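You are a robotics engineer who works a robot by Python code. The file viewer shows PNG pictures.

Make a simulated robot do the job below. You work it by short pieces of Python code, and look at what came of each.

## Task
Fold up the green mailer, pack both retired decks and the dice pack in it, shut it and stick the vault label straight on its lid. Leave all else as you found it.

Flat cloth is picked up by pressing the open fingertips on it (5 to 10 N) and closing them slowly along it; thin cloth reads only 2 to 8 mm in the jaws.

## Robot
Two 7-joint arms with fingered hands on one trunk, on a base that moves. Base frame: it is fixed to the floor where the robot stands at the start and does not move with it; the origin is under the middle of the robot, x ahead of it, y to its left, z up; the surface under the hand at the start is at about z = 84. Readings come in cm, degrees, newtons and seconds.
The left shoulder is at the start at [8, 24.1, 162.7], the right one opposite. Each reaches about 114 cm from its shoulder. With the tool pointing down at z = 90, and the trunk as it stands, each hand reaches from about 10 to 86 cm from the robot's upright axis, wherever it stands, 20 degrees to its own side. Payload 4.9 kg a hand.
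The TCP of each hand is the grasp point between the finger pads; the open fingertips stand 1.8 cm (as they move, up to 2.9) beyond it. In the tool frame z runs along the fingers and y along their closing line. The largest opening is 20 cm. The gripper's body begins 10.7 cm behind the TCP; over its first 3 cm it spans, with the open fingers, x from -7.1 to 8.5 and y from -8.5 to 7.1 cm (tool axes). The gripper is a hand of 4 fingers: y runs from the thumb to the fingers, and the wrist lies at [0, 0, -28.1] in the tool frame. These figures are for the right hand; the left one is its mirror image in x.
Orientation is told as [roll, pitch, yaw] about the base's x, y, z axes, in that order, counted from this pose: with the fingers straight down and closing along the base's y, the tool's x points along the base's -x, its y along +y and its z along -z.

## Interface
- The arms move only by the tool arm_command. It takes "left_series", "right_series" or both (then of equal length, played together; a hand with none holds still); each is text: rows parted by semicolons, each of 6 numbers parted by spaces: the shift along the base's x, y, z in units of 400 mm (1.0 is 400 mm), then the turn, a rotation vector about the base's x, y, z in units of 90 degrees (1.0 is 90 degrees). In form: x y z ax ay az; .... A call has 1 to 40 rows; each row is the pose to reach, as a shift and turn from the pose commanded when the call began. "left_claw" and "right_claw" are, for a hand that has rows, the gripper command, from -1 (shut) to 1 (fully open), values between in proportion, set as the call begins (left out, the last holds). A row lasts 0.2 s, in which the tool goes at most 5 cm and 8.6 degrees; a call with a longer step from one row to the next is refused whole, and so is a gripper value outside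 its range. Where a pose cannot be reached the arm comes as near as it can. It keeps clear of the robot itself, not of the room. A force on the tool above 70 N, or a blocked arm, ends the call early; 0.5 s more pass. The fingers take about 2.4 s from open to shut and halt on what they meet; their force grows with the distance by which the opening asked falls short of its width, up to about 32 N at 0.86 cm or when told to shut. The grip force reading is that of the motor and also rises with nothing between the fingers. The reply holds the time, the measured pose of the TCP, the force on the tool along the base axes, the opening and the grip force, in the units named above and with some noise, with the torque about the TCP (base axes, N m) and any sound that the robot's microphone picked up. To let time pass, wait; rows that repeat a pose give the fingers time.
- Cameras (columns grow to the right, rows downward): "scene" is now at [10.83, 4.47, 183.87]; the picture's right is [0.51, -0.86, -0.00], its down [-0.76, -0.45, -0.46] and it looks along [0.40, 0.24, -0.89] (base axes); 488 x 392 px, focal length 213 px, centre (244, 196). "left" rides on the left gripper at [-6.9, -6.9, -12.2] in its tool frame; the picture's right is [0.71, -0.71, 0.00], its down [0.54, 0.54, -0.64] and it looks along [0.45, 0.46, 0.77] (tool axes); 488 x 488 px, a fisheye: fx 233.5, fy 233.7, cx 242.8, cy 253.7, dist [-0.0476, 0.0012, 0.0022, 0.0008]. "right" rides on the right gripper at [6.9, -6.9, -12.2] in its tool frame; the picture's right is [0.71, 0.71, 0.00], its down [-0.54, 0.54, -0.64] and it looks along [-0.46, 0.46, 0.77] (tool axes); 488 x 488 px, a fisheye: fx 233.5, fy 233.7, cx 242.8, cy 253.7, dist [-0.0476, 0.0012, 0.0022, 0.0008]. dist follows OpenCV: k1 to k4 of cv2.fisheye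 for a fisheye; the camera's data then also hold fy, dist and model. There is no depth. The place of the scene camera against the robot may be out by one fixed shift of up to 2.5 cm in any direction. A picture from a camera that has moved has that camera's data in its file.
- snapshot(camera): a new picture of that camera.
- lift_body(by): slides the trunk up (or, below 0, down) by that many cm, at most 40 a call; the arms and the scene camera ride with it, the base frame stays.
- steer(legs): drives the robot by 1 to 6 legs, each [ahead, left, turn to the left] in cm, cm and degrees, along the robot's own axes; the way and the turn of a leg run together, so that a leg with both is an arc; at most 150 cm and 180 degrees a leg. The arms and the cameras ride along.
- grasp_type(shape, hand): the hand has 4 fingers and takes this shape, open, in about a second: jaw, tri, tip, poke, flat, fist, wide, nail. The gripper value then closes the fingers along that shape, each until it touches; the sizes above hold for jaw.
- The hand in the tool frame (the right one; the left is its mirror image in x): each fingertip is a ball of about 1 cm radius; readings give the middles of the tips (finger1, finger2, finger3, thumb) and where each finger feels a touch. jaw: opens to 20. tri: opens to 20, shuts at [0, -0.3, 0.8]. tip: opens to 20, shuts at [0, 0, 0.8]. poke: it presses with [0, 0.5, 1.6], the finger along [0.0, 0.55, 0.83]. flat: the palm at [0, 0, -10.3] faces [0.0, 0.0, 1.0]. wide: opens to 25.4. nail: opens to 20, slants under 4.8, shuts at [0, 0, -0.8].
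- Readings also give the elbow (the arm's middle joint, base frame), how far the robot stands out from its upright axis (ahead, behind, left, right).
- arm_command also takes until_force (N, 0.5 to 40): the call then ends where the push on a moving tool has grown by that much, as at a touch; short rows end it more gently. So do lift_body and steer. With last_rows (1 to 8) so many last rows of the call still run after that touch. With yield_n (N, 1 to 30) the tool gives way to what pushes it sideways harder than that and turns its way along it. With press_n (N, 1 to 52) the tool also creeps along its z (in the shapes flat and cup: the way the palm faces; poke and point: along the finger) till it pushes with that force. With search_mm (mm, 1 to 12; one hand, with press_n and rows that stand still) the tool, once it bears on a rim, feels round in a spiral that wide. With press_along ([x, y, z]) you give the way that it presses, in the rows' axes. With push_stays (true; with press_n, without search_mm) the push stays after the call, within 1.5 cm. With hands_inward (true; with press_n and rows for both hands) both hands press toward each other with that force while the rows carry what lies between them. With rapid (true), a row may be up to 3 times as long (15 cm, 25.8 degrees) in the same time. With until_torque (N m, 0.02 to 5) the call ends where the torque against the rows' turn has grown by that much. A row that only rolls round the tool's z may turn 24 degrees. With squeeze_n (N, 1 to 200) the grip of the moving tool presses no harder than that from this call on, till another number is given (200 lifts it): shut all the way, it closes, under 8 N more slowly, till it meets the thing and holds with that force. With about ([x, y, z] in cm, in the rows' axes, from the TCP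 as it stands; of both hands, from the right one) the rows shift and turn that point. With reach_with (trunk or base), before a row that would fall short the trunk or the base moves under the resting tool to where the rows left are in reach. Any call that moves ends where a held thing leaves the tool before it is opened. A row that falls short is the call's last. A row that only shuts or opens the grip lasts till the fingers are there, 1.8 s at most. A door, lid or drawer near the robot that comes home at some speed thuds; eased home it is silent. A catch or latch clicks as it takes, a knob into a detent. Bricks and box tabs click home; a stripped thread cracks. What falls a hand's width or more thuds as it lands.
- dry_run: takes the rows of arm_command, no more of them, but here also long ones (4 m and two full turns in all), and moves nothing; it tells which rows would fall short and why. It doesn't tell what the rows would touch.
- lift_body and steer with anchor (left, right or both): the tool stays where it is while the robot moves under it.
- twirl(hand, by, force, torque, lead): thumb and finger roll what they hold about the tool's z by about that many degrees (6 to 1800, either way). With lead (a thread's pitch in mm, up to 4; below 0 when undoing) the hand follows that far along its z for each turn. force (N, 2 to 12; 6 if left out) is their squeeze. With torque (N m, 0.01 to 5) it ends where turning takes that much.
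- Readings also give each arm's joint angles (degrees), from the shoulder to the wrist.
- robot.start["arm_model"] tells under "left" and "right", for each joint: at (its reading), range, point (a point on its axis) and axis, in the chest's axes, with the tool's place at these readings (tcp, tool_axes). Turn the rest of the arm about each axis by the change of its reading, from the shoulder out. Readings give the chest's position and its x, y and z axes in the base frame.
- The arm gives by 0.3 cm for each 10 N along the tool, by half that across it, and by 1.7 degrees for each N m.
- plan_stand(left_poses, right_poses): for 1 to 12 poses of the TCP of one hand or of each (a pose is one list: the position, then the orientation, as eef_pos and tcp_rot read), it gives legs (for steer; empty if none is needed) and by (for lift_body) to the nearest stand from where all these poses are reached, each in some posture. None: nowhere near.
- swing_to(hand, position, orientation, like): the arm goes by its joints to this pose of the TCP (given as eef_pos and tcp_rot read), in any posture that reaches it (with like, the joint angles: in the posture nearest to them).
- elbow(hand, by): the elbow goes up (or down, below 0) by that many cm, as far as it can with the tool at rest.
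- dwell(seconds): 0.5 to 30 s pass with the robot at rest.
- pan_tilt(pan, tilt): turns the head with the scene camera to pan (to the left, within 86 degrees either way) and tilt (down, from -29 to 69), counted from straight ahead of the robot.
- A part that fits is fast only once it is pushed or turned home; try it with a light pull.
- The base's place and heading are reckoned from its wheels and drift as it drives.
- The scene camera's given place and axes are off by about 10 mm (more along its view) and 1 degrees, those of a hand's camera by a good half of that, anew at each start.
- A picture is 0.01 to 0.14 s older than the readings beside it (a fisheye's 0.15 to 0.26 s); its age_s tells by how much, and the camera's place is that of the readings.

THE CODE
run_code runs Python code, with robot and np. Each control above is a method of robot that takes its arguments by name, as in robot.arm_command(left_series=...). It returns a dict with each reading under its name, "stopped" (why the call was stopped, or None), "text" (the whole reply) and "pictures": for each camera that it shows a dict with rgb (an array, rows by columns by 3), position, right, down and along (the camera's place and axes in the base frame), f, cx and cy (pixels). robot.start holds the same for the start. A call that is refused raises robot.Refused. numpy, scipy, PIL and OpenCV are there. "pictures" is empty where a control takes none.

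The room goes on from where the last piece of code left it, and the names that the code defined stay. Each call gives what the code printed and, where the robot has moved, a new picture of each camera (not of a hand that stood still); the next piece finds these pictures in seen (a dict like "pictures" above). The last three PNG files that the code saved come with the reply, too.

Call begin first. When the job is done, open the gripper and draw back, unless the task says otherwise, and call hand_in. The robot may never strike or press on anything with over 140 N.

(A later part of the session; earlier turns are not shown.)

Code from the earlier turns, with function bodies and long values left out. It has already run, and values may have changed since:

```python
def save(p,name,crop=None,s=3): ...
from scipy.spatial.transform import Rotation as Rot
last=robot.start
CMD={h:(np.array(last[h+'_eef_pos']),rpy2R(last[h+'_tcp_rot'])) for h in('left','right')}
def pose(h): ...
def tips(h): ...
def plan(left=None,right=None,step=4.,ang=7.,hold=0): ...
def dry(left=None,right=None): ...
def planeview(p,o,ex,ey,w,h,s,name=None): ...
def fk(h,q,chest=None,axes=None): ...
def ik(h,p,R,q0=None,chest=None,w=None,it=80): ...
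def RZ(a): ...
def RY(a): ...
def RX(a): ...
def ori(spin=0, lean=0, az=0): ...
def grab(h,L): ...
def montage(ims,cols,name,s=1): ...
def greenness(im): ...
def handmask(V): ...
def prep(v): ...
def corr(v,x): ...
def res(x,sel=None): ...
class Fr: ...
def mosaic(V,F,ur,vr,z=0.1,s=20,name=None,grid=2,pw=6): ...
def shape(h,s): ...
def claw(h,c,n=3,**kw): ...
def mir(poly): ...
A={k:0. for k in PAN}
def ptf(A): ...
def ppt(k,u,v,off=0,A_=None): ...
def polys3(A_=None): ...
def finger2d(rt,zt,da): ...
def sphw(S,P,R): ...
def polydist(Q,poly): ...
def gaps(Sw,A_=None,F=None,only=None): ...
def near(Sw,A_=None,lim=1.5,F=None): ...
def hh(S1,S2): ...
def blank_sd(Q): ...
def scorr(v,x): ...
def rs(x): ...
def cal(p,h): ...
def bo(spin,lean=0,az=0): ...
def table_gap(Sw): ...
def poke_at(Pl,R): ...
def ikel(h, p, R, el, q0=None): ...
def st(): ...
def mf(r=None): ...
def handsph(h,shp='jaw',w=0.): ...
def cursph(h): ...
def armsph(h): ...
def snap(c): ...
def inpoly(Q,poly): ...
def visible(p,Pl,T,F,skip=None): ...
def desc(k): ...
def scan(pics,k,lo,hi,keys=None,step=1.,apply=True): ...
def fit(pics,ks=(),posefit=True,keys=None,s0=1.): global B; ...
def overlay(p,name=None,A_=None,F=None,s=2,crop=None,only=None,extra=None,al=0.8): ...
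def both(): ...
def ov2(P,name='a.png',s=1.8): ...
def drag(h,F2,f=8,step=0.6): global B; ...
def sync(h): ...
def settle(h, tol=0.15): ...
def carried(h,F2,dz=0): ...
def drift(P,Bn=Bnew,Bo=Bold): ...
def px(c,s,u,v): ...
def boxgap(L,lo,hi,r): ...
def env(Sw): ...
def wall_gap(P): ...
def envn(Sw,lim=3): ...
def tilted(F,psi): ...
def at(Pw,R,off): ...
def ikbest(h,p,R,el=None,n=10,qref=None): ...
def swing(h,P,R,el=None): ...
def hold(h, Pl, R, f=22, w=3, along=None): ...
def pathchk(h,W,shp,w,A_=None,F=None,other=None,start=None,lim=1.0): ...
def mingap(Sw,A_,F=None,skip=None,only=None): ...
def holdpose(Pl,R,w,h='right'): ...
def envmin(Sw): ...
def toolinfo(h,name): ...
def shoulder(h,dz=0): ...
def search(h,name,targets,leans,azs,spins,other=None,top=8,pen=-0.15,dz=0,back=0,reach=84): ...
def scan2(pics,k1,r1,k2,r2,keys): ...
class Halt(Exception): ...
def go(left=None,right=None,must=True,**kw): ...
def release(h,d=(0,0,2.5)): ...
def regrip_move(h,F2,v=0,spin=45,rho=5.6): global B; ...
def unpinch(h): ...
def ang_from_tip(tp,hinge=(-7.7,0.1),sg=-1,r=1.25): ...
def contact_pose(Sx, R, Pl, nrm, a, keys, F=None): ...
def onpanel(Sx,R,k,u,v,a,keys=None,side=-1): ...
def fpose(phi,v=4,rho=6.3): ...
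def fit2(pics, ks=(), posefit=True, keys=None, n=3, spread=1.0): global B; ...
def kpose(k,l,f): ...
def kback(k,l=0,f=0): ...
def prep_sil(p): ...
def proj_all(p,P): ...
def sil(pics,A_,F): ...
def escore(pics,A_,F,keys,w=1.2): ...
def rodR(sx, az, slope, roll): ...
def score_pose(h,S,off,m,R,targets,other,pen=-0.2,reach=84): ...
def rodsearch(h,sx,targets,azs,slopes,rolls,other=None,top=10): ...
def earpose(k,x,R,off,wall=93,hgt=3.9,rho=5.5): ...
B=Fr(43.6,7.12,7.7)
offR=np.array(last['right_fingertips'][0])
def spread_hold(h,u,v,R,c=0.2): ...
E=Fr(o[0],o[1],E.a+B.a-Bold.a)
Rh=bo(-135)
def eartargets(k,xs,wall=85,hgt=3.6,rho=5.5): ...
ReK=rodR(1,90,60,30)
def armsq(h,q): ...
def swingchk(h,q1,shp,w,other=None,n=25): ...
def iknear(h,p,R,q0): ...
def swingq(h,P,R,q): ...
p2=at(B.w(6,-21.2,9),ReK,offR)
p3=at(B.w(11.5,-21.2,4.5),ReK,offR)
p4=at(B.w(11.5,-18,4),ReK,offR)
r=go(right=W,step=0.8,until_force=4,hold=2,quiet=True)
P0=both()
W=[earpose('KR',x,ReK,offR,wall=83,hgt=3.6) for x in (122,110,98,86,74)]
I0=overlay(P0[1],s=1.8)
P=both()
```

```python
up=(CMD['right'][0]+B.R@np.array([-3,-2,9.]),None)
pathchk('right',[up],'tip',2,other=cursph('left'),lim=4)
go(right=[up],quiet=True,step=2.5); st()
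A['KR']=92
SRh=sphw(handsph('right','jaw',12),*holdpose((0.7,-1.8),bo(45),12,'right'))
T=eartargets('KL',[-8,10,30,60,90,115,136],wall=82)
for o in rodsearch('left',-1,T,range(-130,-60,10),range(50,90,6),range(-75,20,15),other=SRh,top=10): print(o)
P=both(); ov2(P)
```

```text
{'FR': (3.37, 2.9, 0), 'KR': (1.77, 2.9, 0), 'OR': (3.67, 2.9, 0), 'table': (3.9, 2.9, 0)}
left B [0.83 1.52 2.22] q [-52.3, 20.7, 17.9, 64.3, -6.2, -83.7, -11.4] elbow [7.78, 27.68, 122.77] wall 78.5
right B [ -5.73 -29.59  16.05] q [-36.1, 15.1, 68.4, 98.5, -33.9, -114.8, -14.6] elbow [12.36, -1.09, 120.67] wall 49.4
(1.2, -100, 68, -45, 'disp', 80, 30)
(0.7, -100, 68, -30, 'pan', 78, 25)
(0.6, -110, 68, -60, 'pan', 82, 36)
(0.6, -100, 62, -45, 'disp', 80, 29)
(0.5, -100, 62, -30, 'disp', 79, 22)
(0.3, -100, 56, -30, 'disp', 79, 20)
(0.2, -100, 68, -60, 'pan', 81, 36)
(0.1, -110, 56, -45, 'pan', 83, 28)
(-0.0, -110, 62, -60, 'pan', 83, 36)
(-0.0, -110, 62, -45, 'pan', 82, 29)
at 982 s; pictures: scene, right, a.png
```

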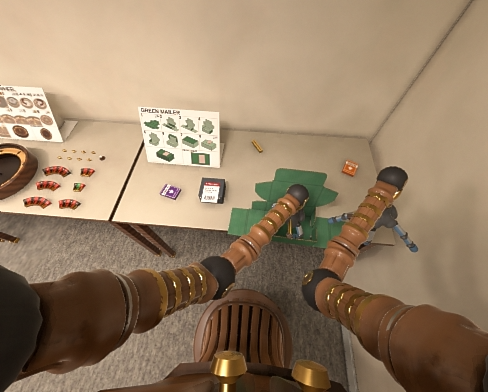

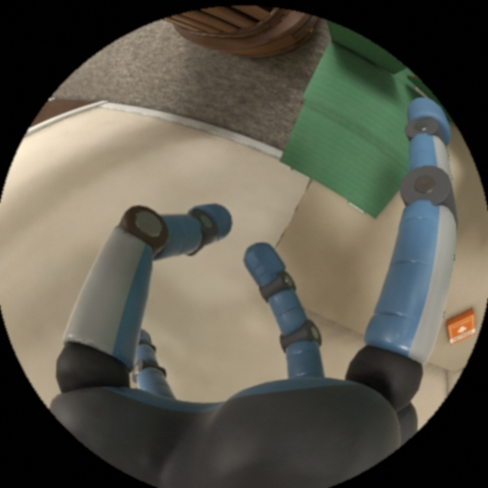

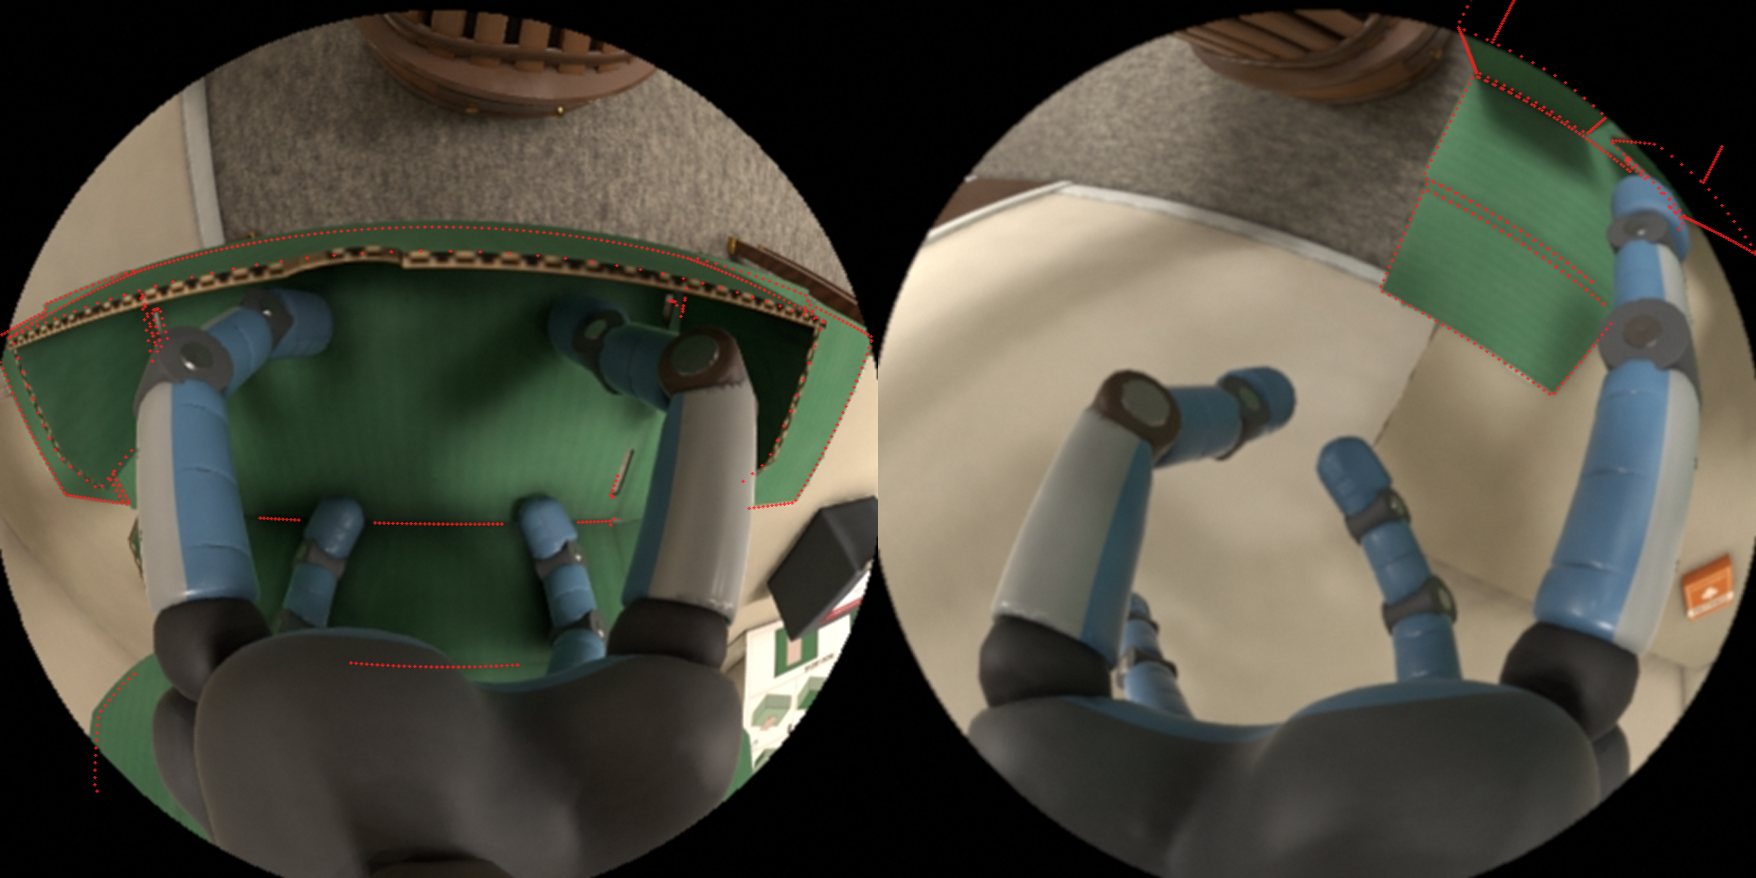

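```python
release('left',(0,0,1.2))
claw('left',-0.4,n=8)
W=[(B.w(-1,1.8,5),None),(B.w(-2,3,14),None),(B.w(-10,18,22),None)]
pathchk('left',W,'jaw',6,lim=2)
go(left=W,step=2.5,quiet=True)
print(np.degrees(Rot.from_matrix(CMD['right'][1]@bo(45).T).magnitude()))
W=[(B.w(-9,-24,22),bo(0))]
pathchk('right',W,'tip',2,other=cursph('left'),lim=6); print(dry(right=W+[(B.w(-8,-8,20),bo(45))])['text'])
go(right=W,step=3,quiet=True); st()
shape('right','jaw'); claw('right',-0.4,n=12,squeeze_n=200)
P=both(); fit2(P,['F','K','lid','FL','FR','KR'],n=2); ov2(P)
```

```text
{'base': (1.67, 2.9, 0), 'F': (1.15, 21.2, 0), 'K': (1.8, 0.9, 0), 'lid': (1.8, 0.9, 0), 'table': (1.9, 2.9, 0)}
159.851823953534
{'FR': (5.88, 2.9, 0)}
every row is in reach
right fingertips at the last pose, as now bent (base frame): [[27.3, -13.3, 105.4], [34.9, -0.7, 103.2], [45.4, 9.6, 105.3], [37.9, -3.1, 103.2]]
every row is in reach
right fingertips at the last pose, as now bent (base frame): [[27.3, -13.3, 105.4], [34.9, -0.7, 103.2], [45.4, 9.6, 105.3], [37.9, -3.1, 103.2]]
left B [-10.01  17.95  22.05] q [39.9, 50.5, -109.8, 119.1, 46.6, -94.6, 36.9] elbow [17.19, 62.75, 133.75] wall 111.4
right B [ -9.06 -24.06  21.86] q [-77.8, 17.5, 114.7, 123.8, -17.5, -115.4, -132.9] elbow [4.51, 3.93, 119.97] wall 55.7
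423 [43.54  7.08] 6.9 {'F': 88.4, 'K': 86.1, 'lid': -5.0, 'FL': 85.7, 'FR': 88.8, 'KR': 91.3}
422 [43.48  7.03] 7.0 {'F': 86.0, 'K': 86.1, 'lid': -4.9, 'FL': 94.3, 'FR': 90.3, 'KR': 91.6}
at 1005 s; pictures: scene, right, left, a.png
```

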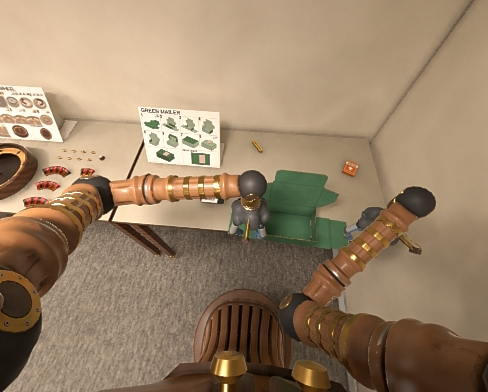

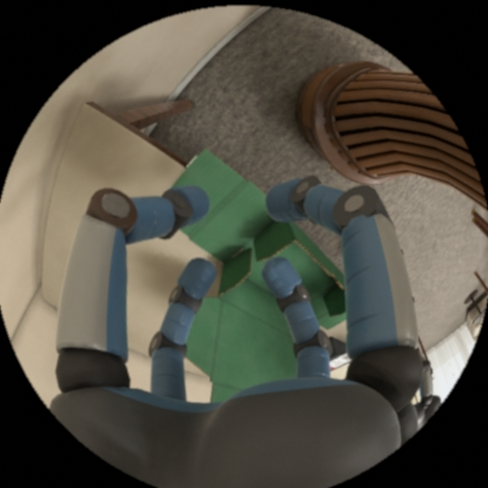

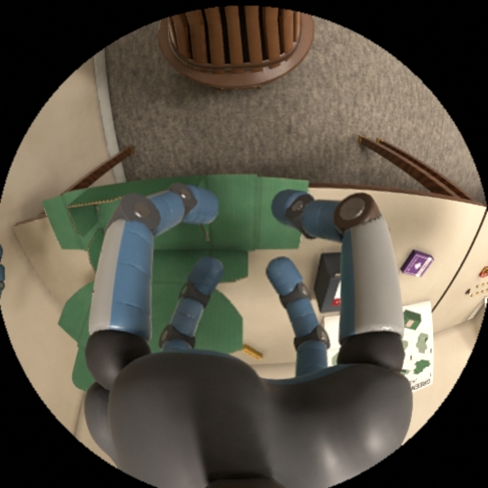

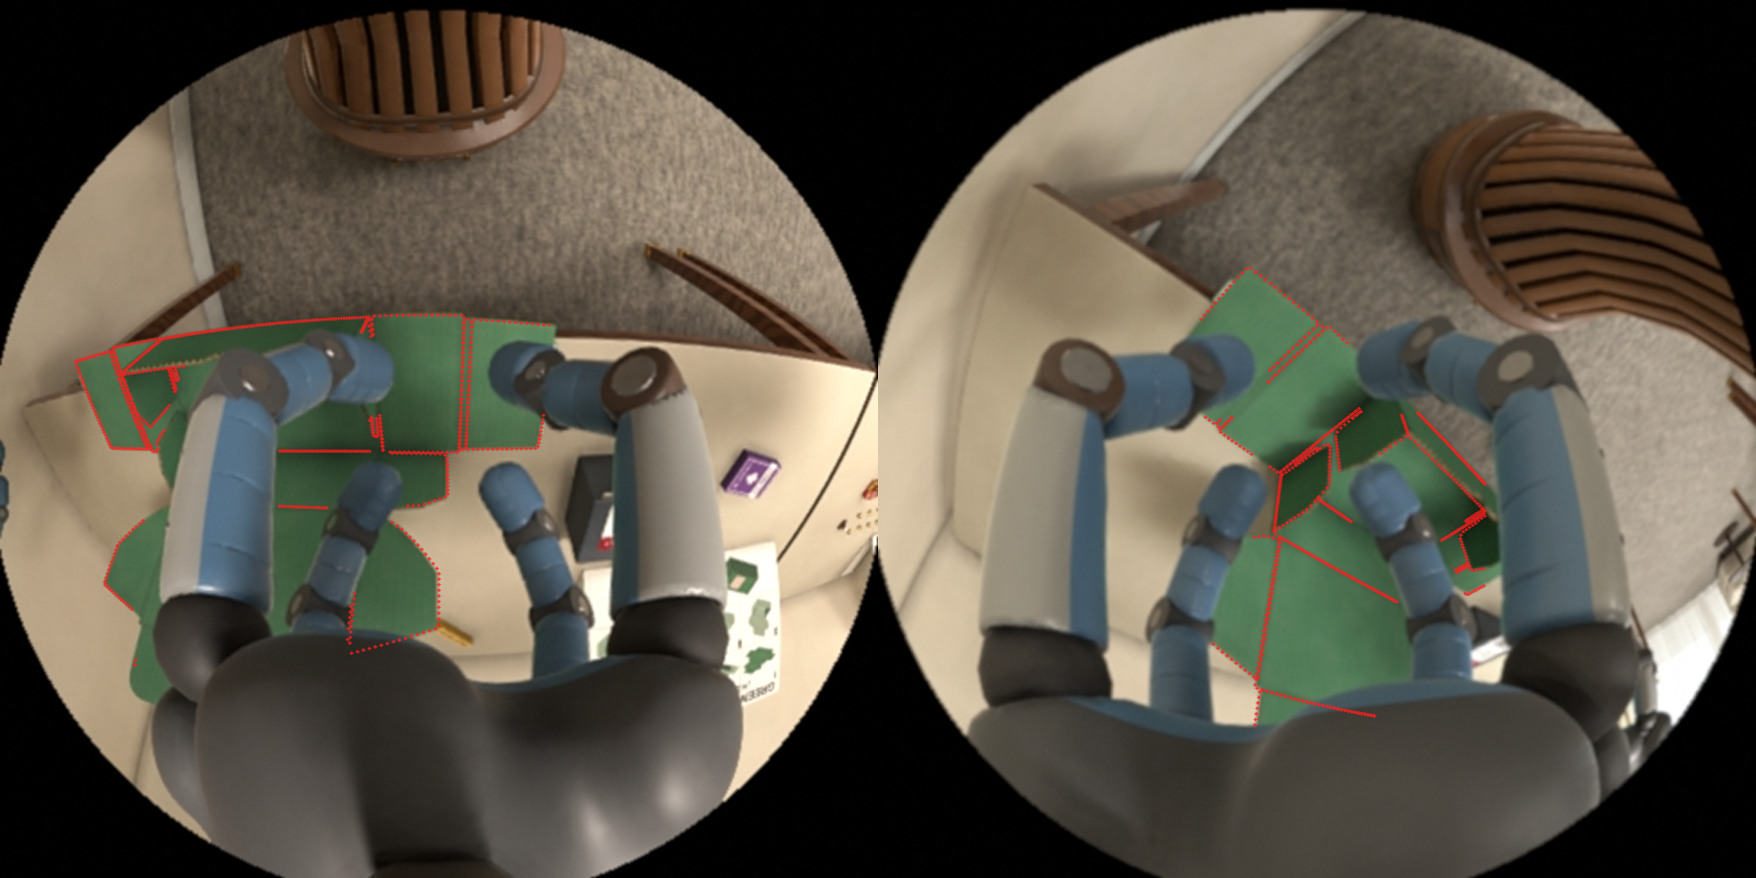

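```python
print([l for l in last['text'].split('\n') if 'trunk' in l or 'chest' in l])
A['F']=87; A['FL']=90
W=[(B.w(-4,-30,20),bo(-45))]
pathchk('right',W,'jaw',6,other=cursph('left'),lim=6)
go(right=W,step=3,quiet=True); st()
B2=Fr(*E.w(4.2,-2,0)[:2],11.2)
Rg=regrip_move('left',B2,v=0,spin=-135)
st()
unpinch('left')
go(left=(B.w(-6,10,18),bo(-135)),step=2.5,quiet=True)
P=both(); fit2(P,['F','K','lid'],n=3,spread=1.5); ov2(P); print(E.l(B.w(0,0,0)))
```

```text
['trunk travel left (down, up): [-65.0, 19.0]', 'chest position: [-11.03, 14.92, 163.2]', 'chest axes: [[0.9863, 0.1649, -0.0031], [-0.1649, 0.9863, 0.0], [0.0031, 0.0005, 1.0]]']
{}
left B [-10.22  17.94  22.05] q [39.9, 50.5, -109.8, 119.1, 46.5, -94.6, 36.9] elbow [17.19, 62.75, 133.75] wall 111.4
right B [ -3.98 -30.15  19.84] q [-46.5, 22.3, 92.4, 112.3, -23.7, -109.4, -96.9] elbow [13.03, 3.92, 122.23] wall 54.2
grip 0.71 12.7
left B [-7.81  0.05  6.41] q [-9.7, 42.6, -88.0, 71.1, 40.8, -77.2, 42.7] elbow [22.74, 35.34, 130.45] wall 83.4
right B [ -5.97 -21.92  19.92] q [-46.6, 22.3, 92.4, 112.4, -23.7, -109.5, -96.9] elbow [13.05, 4.1, 121.96] wall 54.3
454 [44.62 -0.71] 11.2 {'F': 89.1, 'K': 89.1, 'lid': -5.3}
467 [44.63 -0.55] 11.1 {'F': 92.0, 'K': 89.4, 'lid': -6.1}
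392 [44.61 -0.67] 11.2 {'F': 76.5, 'K': 88.9, 'lid': -5.0}
[ 4.13 -1.96  0.  ]
at 1028 s; pictures: scene, right, left, a.png
```

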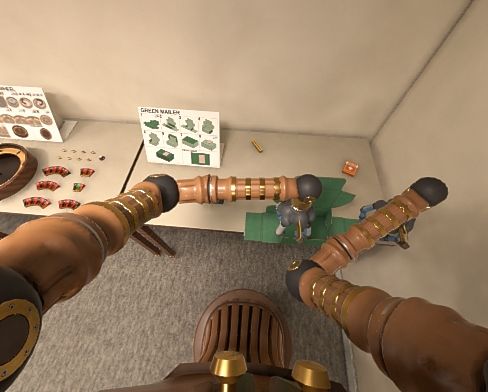

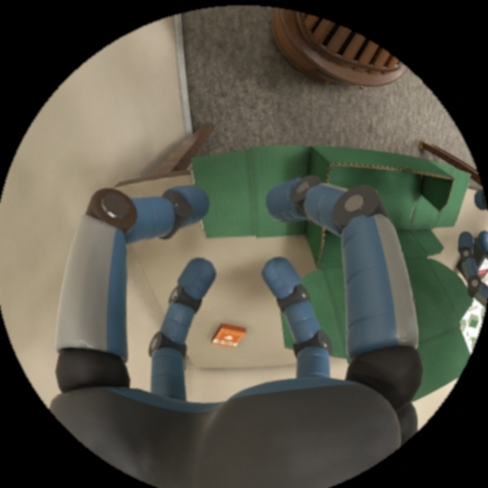

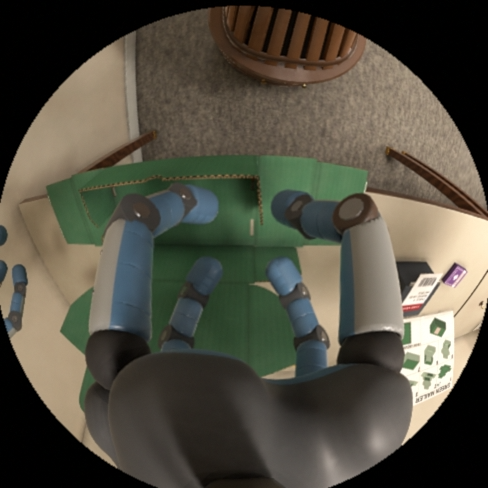

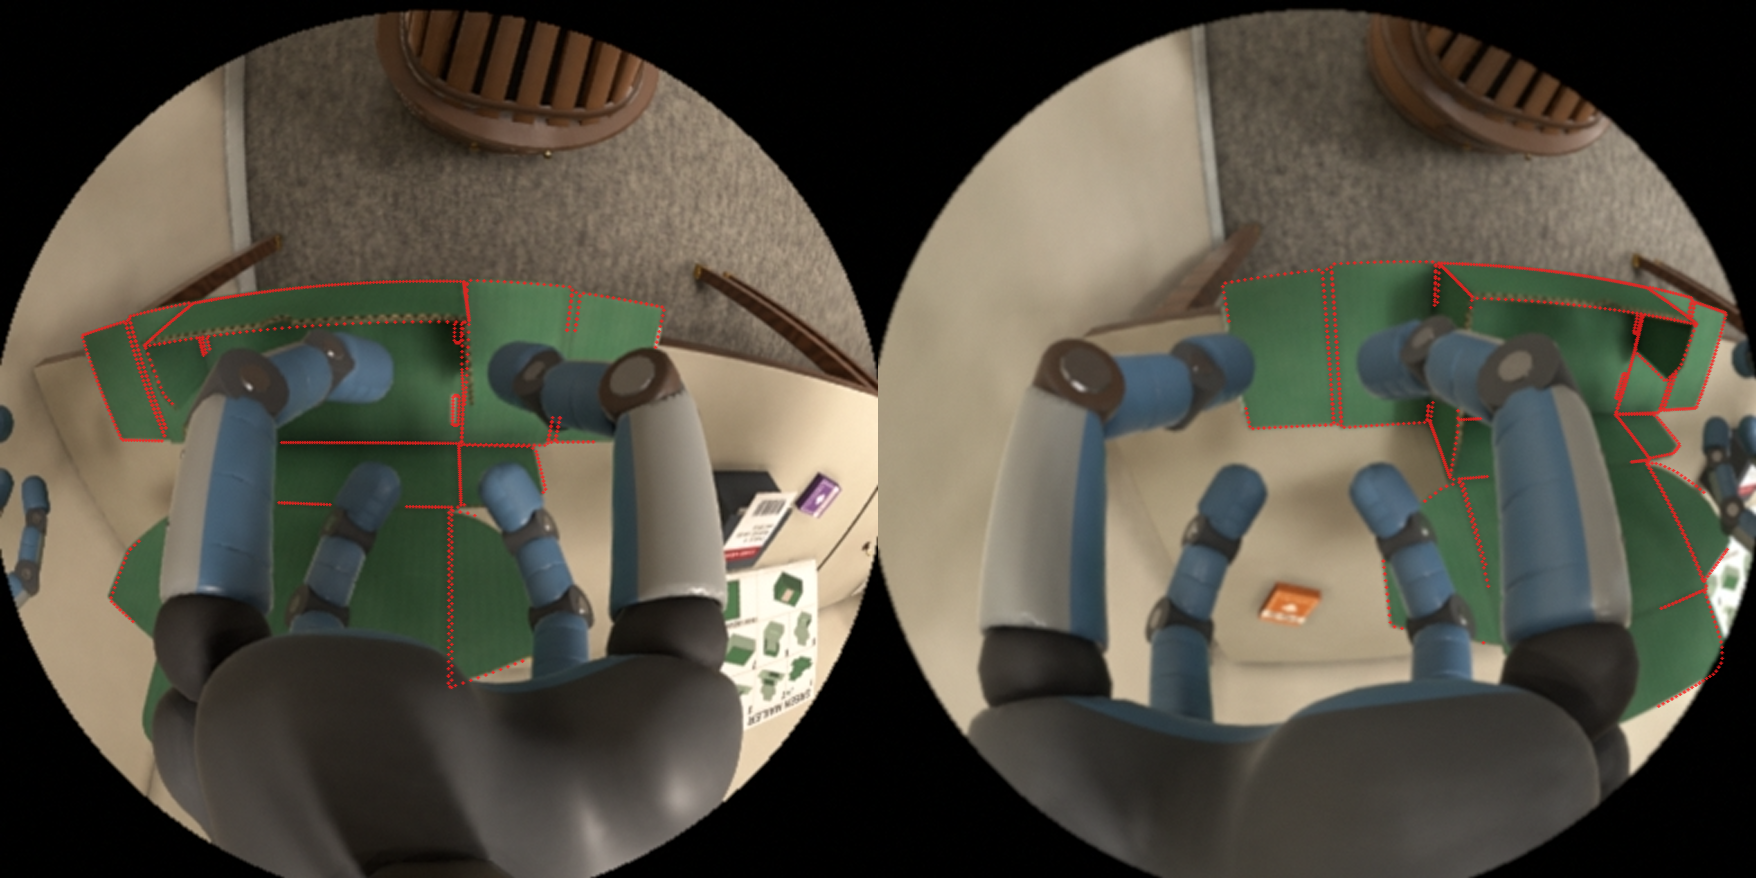

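```python
A['F']=90
RhR=bo(-45)
SRh=sphw(handsph('right','jaw',12),*holdpose((0.7,-1.8),RhR,12,'right'))
T=eartargets('KL',[-8,10,30,60,90,115,136],wall=82)
for o in rodsearch('left',-1,T,range(-120,-60,10),range(50,80,5),range(-60,0,10),other=SRh,top=8): print(o)
go(left=(B.w(-8,24,20),bo(-100)),step=3,quiet=True); st()
shape('left','tip'); claw('left',-0.8,n=14,squeeze_n=200); print(last['left_fingertips'])
```

```text
(2.2, -100, 55, -40, 'pan', 80, 25)
(1.9, -100, 60, -40, 'pan', 80, 26)
(1.8, -100, 50, -40, 'table', 80, 26)
(1.8, -100, 55, -30, 'pan', 79, 20)
(1.6, -100, 65, -40, 'pan', 80, 27)
(1.5, -100, 65, -50, 'pan', 81, 31)
(1.3, -100, 50, -50, 'pan', 81, 32)
(1.2, -100, 60, -50, 'pan', 81, 31)
left B [-8.05 23.96 19.66] q [41.3, 37.7, -104.4, 114.7, 36.7, -100.8, 66.4] elbow [12.09, 57.85, 127.01] wall 107.4
right B [ -5.86 -21.93  19.93] q [-46.4, 22.4, 92.3, 112.3, -23.7, -109.5, -96.9] elbow [13.36, 4.06, 122.05] wall 54.2
[[-14.35, 0.01, -1.07], [0.0, 1.94, 0.8], [14.23, 0.01, -1.09], [-0.08, -1.97, 0.77]]
at 1037 s; pictures: scene, left
```

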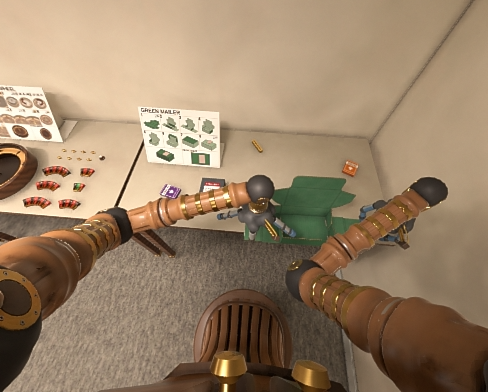

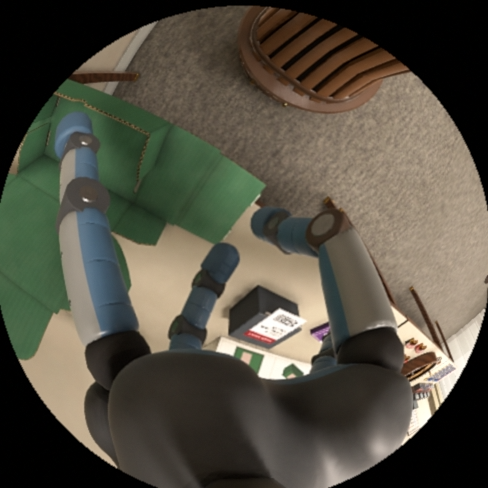

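```python
claw('left',-0.8,n=5); print(last['left_fingertips']); offr=np.array(last['left_fingertips'][0])
ReL=rodR(-1,-100,57,-40)
print(np.degrees(Rot.from_matrix(CMD['left'][1]@ReL.T).magnitude()))
q1=at(B.w(-1,20,14),ReL,offr); q2=at(B.w(6,21.5,9),ReL,offr); q3=at(B.w(11.5,21.5,4.5),ReL,offr); q4=at(B.w(11.5,18,4),ReL,offr)
WL=[earpose('KL',x,ReL,offr,wall=82,hgt=3.6,rho=5.6) for x in range(-8,139,10)]
A['K']=82
pathchk('left',[q1,q2,q3,q4,WL[0]],'tip',2,other=SRh,lim=5)
print(dry(left=[q1,q2,q3,q4]+WL)['text'])
A['K']=89
go(left=q1,step=3,quiet=True); st()
W=[(B.w(-2,-4,17),RhR),(B.w(0.35,-1.8,12),RhR),holdpose((0.7,-1.8),RhR,6)]
pathchk('right',W,'jaw',6,other=cursph('left'),lim=3)
```

```text
[[-14.35, 0.01, -1.07], [0.0, 1.94, 0.8], [14.23, 0.01, -1.09], [-0.08, -1.97, 0.77]]
41.14709763490466
{'K': (4.34, 22.9, 4), 'KL': (0.81, 22.4, 4), 'OL': (2.96, 22.9, 4), 'SL': (4.29, 22.9, 4), 'IL': (3.93, 12.9, 4), 'DL': (1.51, 60.0, 3), 'table': (2.3, 22.9, 4), 'disp': (2.9, 10.9, 2)}
every row is in reach
left fingertips at the last pose, as now bent (base frame): [[46.3, 8.7, 88.3], [39.8, 21.8, 89.7], [32.2, 32.6, 95.8], [36.9, 19.7, 91.0]]
every row is in reach
left fingertips at the last pose, as now bent (base frame): [[46.3, 8.7, 88.3], [39.8, 21.8, 89.7], [32.2, 32.6, 95.8], [36.9, 19.7, 91.0]]
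left B [-5.94 33.07 16.74] q [37.7, 48.2, -101.3, 94.6, 67.0, -101.3, 88.4] elbow [17.89, 60.87, 132.97] wall 109.4
right B [ -5.84 -21.98  19.77] q [-46.5, 22.3, 92.5, 112.4, -23.6, -109.5, -96.9] elbow [12.82, 4.06, 121.79] wall 54.3
{'base': (0.0, 2.9, 2), 'F': (1.64, 30.9, 2), 'K': (0.39, 10.9, 2), 'lid': (0.46, 10.9, 2), 'DR': (2.58, 20.9, 2), 'table': (0.2, 2.9, 2)}
at 1040 s; pictures: scene, left
```

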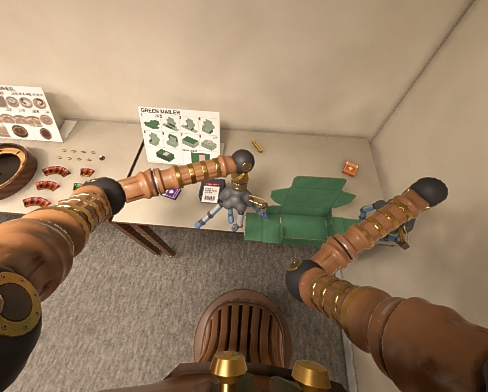

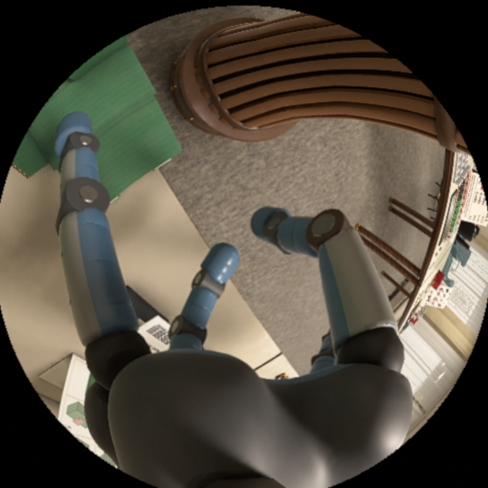

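```python
go(right=(B.w(-2,-4,17),RhR),step=3,quiet=True); st()
spread_hold('right',0.7,-1.8,RhR); st()
A['K']=82
go(left=q2,step=2,quiet=True)
P=both(); ov2(P)
```

```text
left B [-5.95 33.12 16.74] q [37.6, 48.2, -101.3, 94.6, 67.0, -101.3, 88.3] elbow [17.89, 60.87, 132.97] wall 109.4
right B [-2.15 -4.04 17.15] q [-75.7, 29.7, 105.2, 112.9, -29.1, -102.5, -85.0] elbow [6.2, 13.1, 124.16] wall 64.4
hold [0.17, -0.58, 5.71] [[-1.9, 0.8, 1.3], [3.5, 0.7, 1.4], [3.6, -4.7, 1.4], [-2.0, -4.8, 1.3]]
[0.31, -0.93, 14.86] 11.93 [ 0.83 -2.02  2.14]
left B [-6.04 33.21 16.86] q [37.6, 48.2, -101.2, 94.5, 67.0, -101.3, 88.2] elbow [17.7, 60.81, 133.04] wall 109.4
right B [ 0.83 -2.02  2.14] q [-72.2, 26.6, 104.7, 90.0, -25.5, -83.4, -78.0] elbow [7.06, 10.66, 122.6] wall 61.8
at 1056 s; pictures: scene, right, left, a.png
```

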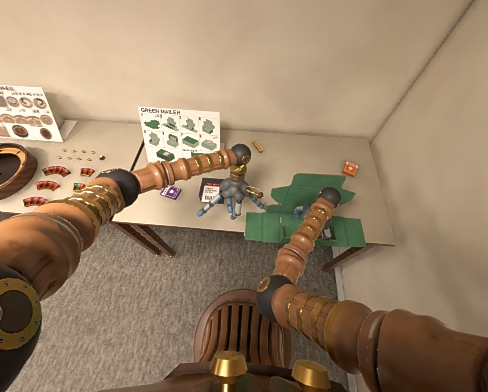

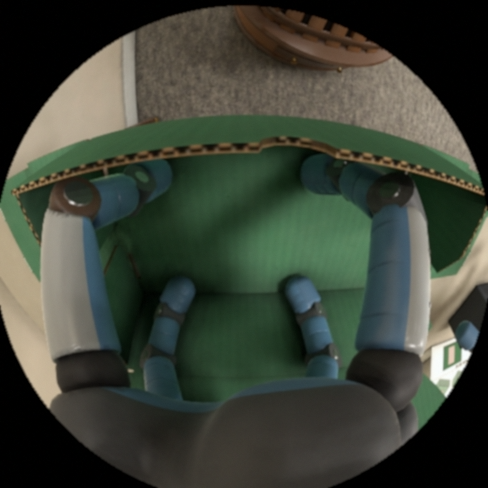

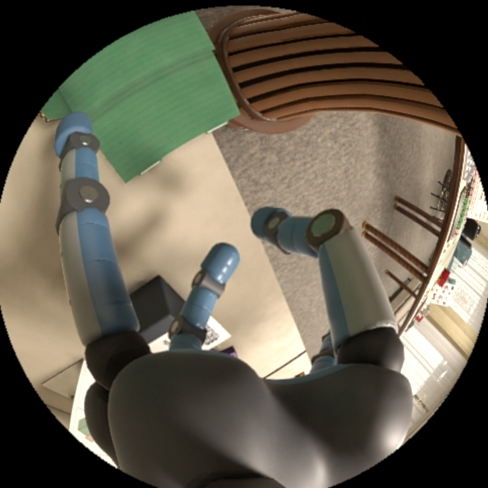

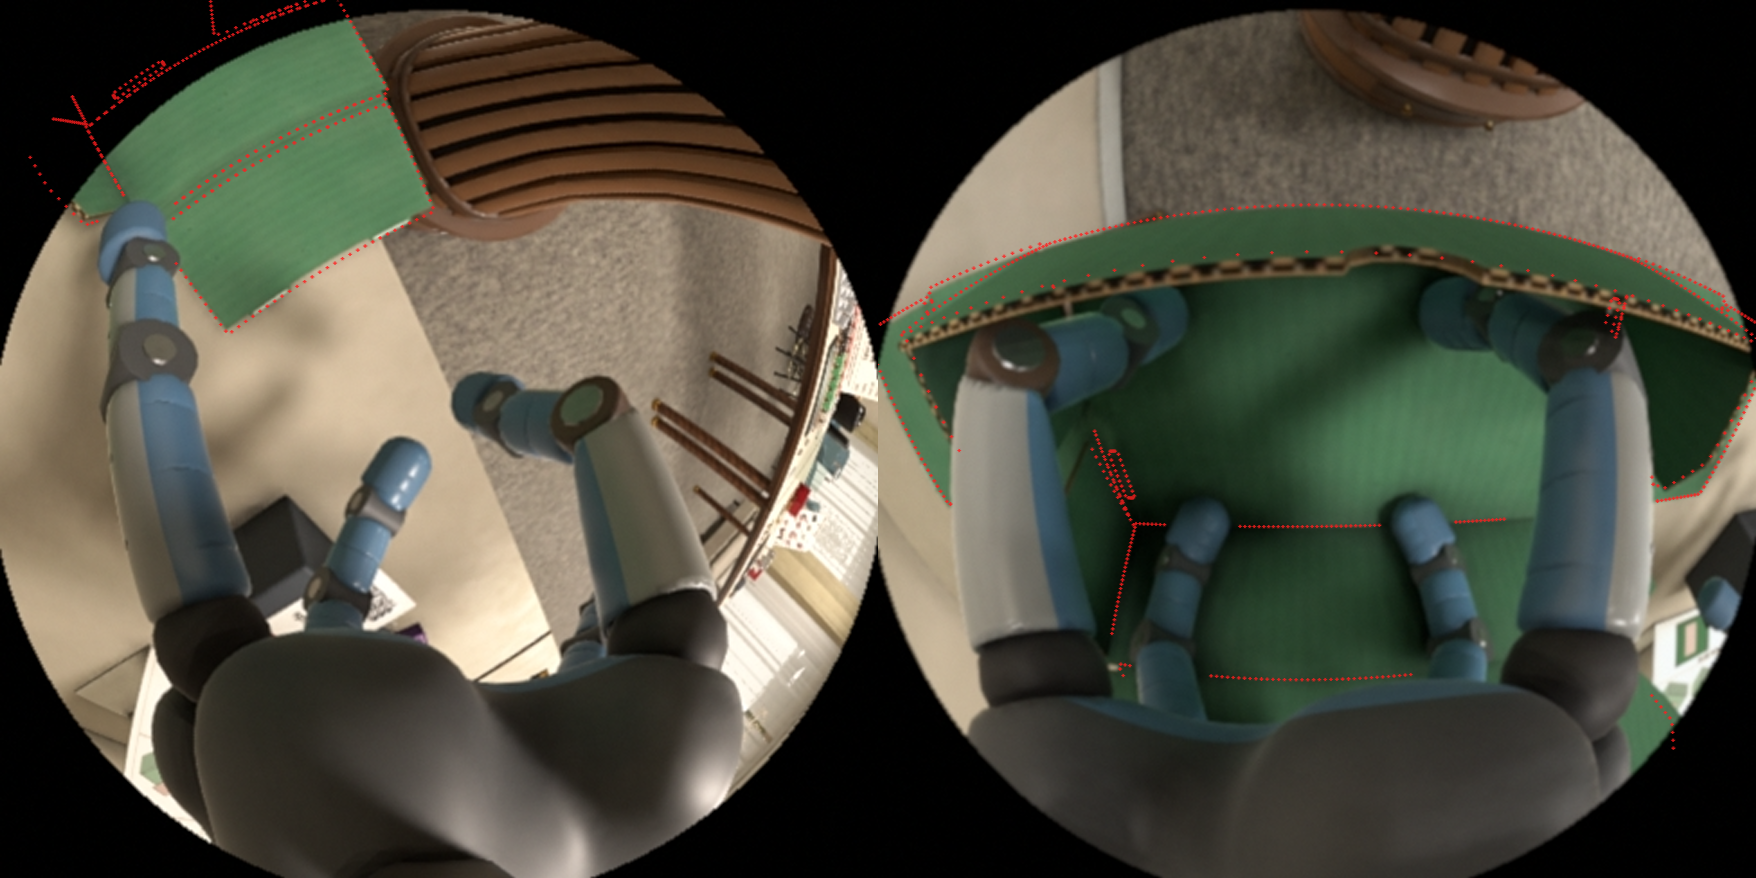

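```python
r=go(left=[q3,q4],step=1.2,until_force=3,quiet=True); print(r['stopped'],last['left_ft_force'],B.l(tips('left')[0])); st()
if not r['stopped']:
    W=[earpose('KL',x,ReL,offr,wall=83,hgt=3.6,rho=5.6) for x in list(range(-8,133,10))+[137]]
    r=go(left=W,step=0.9,until_force=4,hold=2,quiet=True); print(r['stopped'],last['left_ft_force'],B.l(tips('left')[0])); st()
A['KL']=130
P0=both(); I0=[overlay(p,s=1.5) for p in P0]
if not r['stopped']:
    W=[earpose('KL',x,ReL,offr,wall=83,hgt=3.6,rho=5.6) for x in (122,110,98,86,74)]
    go(left=W,step=1.2,quiet=True,hold=2)
    A['KL']=92
P=both(); montage(I0+[overlay(p,s=1.5) for p in P],2,'a.png')
```

```text
None [-0.2, -0.5, 0.3] [11.66 17.96  4.07]
left B [ 6.63 31.15  6.87] q [14.5, 49.8, -90.5, 53.7, 69.5, -89.3, 67.4] elbow [25.32, 49.82, 134.11] wall 97.2
right B [ 0.84 -1.92  2.25] q [-72.2, 26.7, 104.6, 90.1, -25.8, -83.7, -77.9] elbow [7.03, 10.47, 122.79] wall 61.7
None [-2.6, 3.4, 0.7] [3.99 7.88 4.37]
left B [-1.33 21.53  6.94] q [10.2, 46.5, -91.0, 62.9, 68.4, -89.6, 80.7] elbow [24.44, 46.9, 132.33] wall 94.5
right B [ 0.85 -1.99  2.15] q [-72.4, 26.7, 104.9, 90.3, -25.5, -83.4, -77.9] elbow [6.9, 10.5, 122.87] wall 61.7
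at 1071 s; pictures: scene, left, a.png
```

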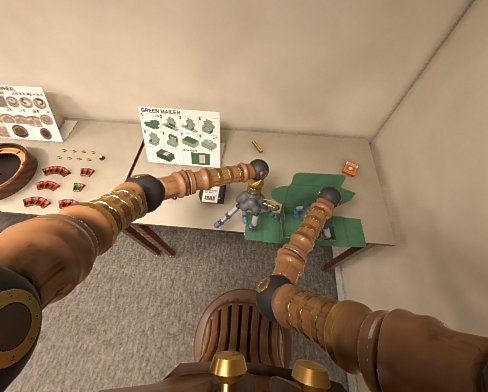

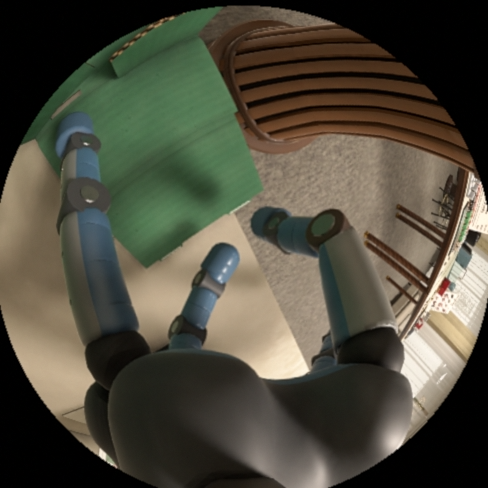

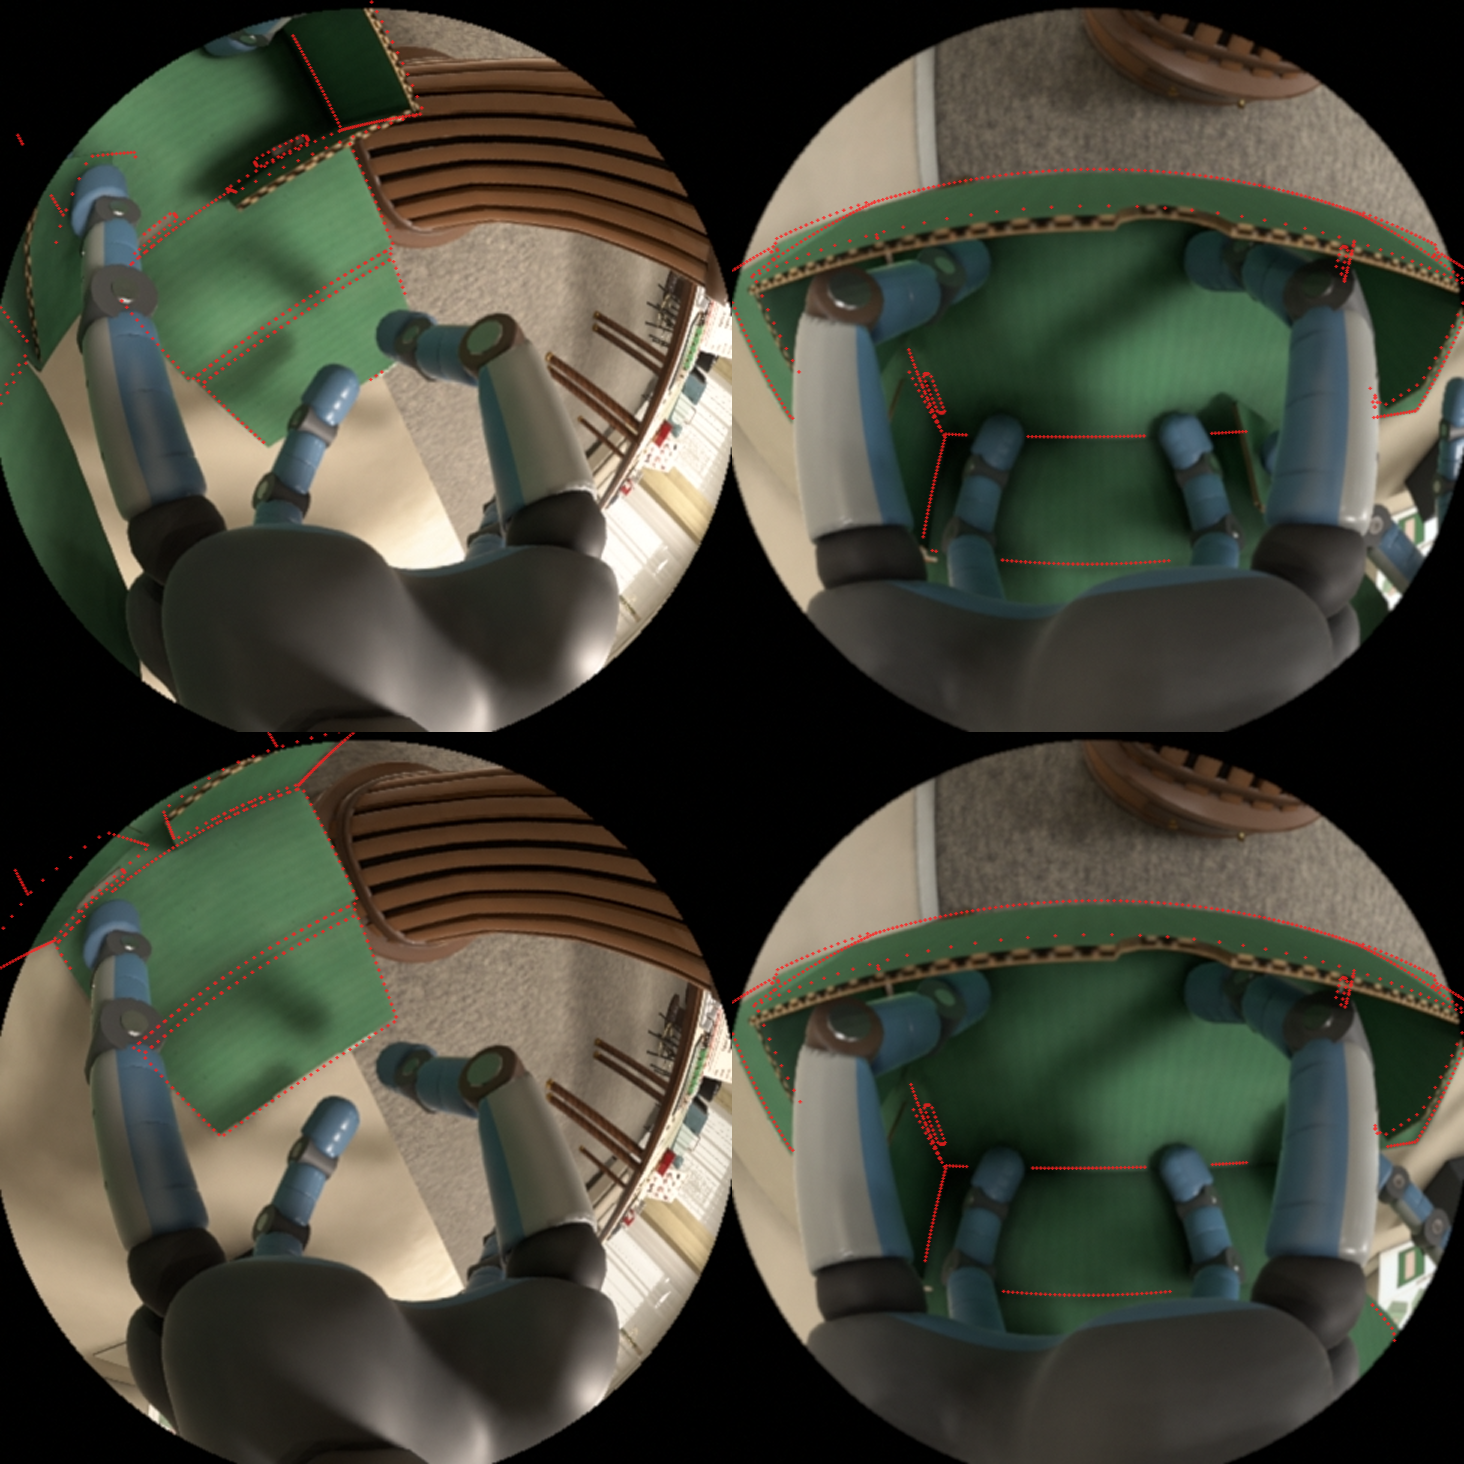

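```python
up=(CMD['left'][0]+B.R@np.array([-3,1,9.]),None)
go(left=[up],quiet=True,step=2.5)
W=[(B.w(-5,20,19),bo(-100))]
pathchk('left',W,'tip',2,other=np.r_[cursph('right'),armsph('right')],lim=5)
W=[(B.w(-7,23,19),bo(-135))]
pathchk('left',W,'tip',2,other=np.r_[cursph('right'),armsph('right')],lim=5)
go(left=W,quiet=True,step=2.5); st()
P=both(); fit2(P[:1],['F','K','lid','FL','KL','DL'],posefit=False,n=3); ov2(P); save(P[0],'b.png',crop=(100,100,340,340),s=4)
```

```text
{'other': (0.7, 0, 0)}
{}
left B [-6.89 22.92 19.09] q [29.7, 58.3, -112.8, 111.8, 51.9, -83.3, 47.6] elbow [23.5, 60.3, 138.55] wall 107.9
right B [ 0.85 -1.98  2.19] q [-72.1, 26.7, 104.5, 90.0, -25.8, -83.5, -77.7] elbow [7.22, 10.28, 122.98] wall 61.4
0 [44.63 -0.55] 11.1 {'F': 89.7, 'K': 84.3, 'lid': -3.0, 'FL': 86.7, 'KL': 100.4, 'DL': 5.9}
6 [44.63 -0.55] 11.1 {'F': 89.7, 'K': 81.6, 'lid': 2.1, 'FL': 86.7, 'KL': 101.2, 'DL': 4.7}
14 [44.63 -0.55] 11.1 {'F': 89.7, 'K': 86.2, 'lid': 2.6, 'FL': 86.9, 'KL': 104.4, 'DL': -17.9}
at 1075 s; pictures: scene, left, a.png, b.png
```

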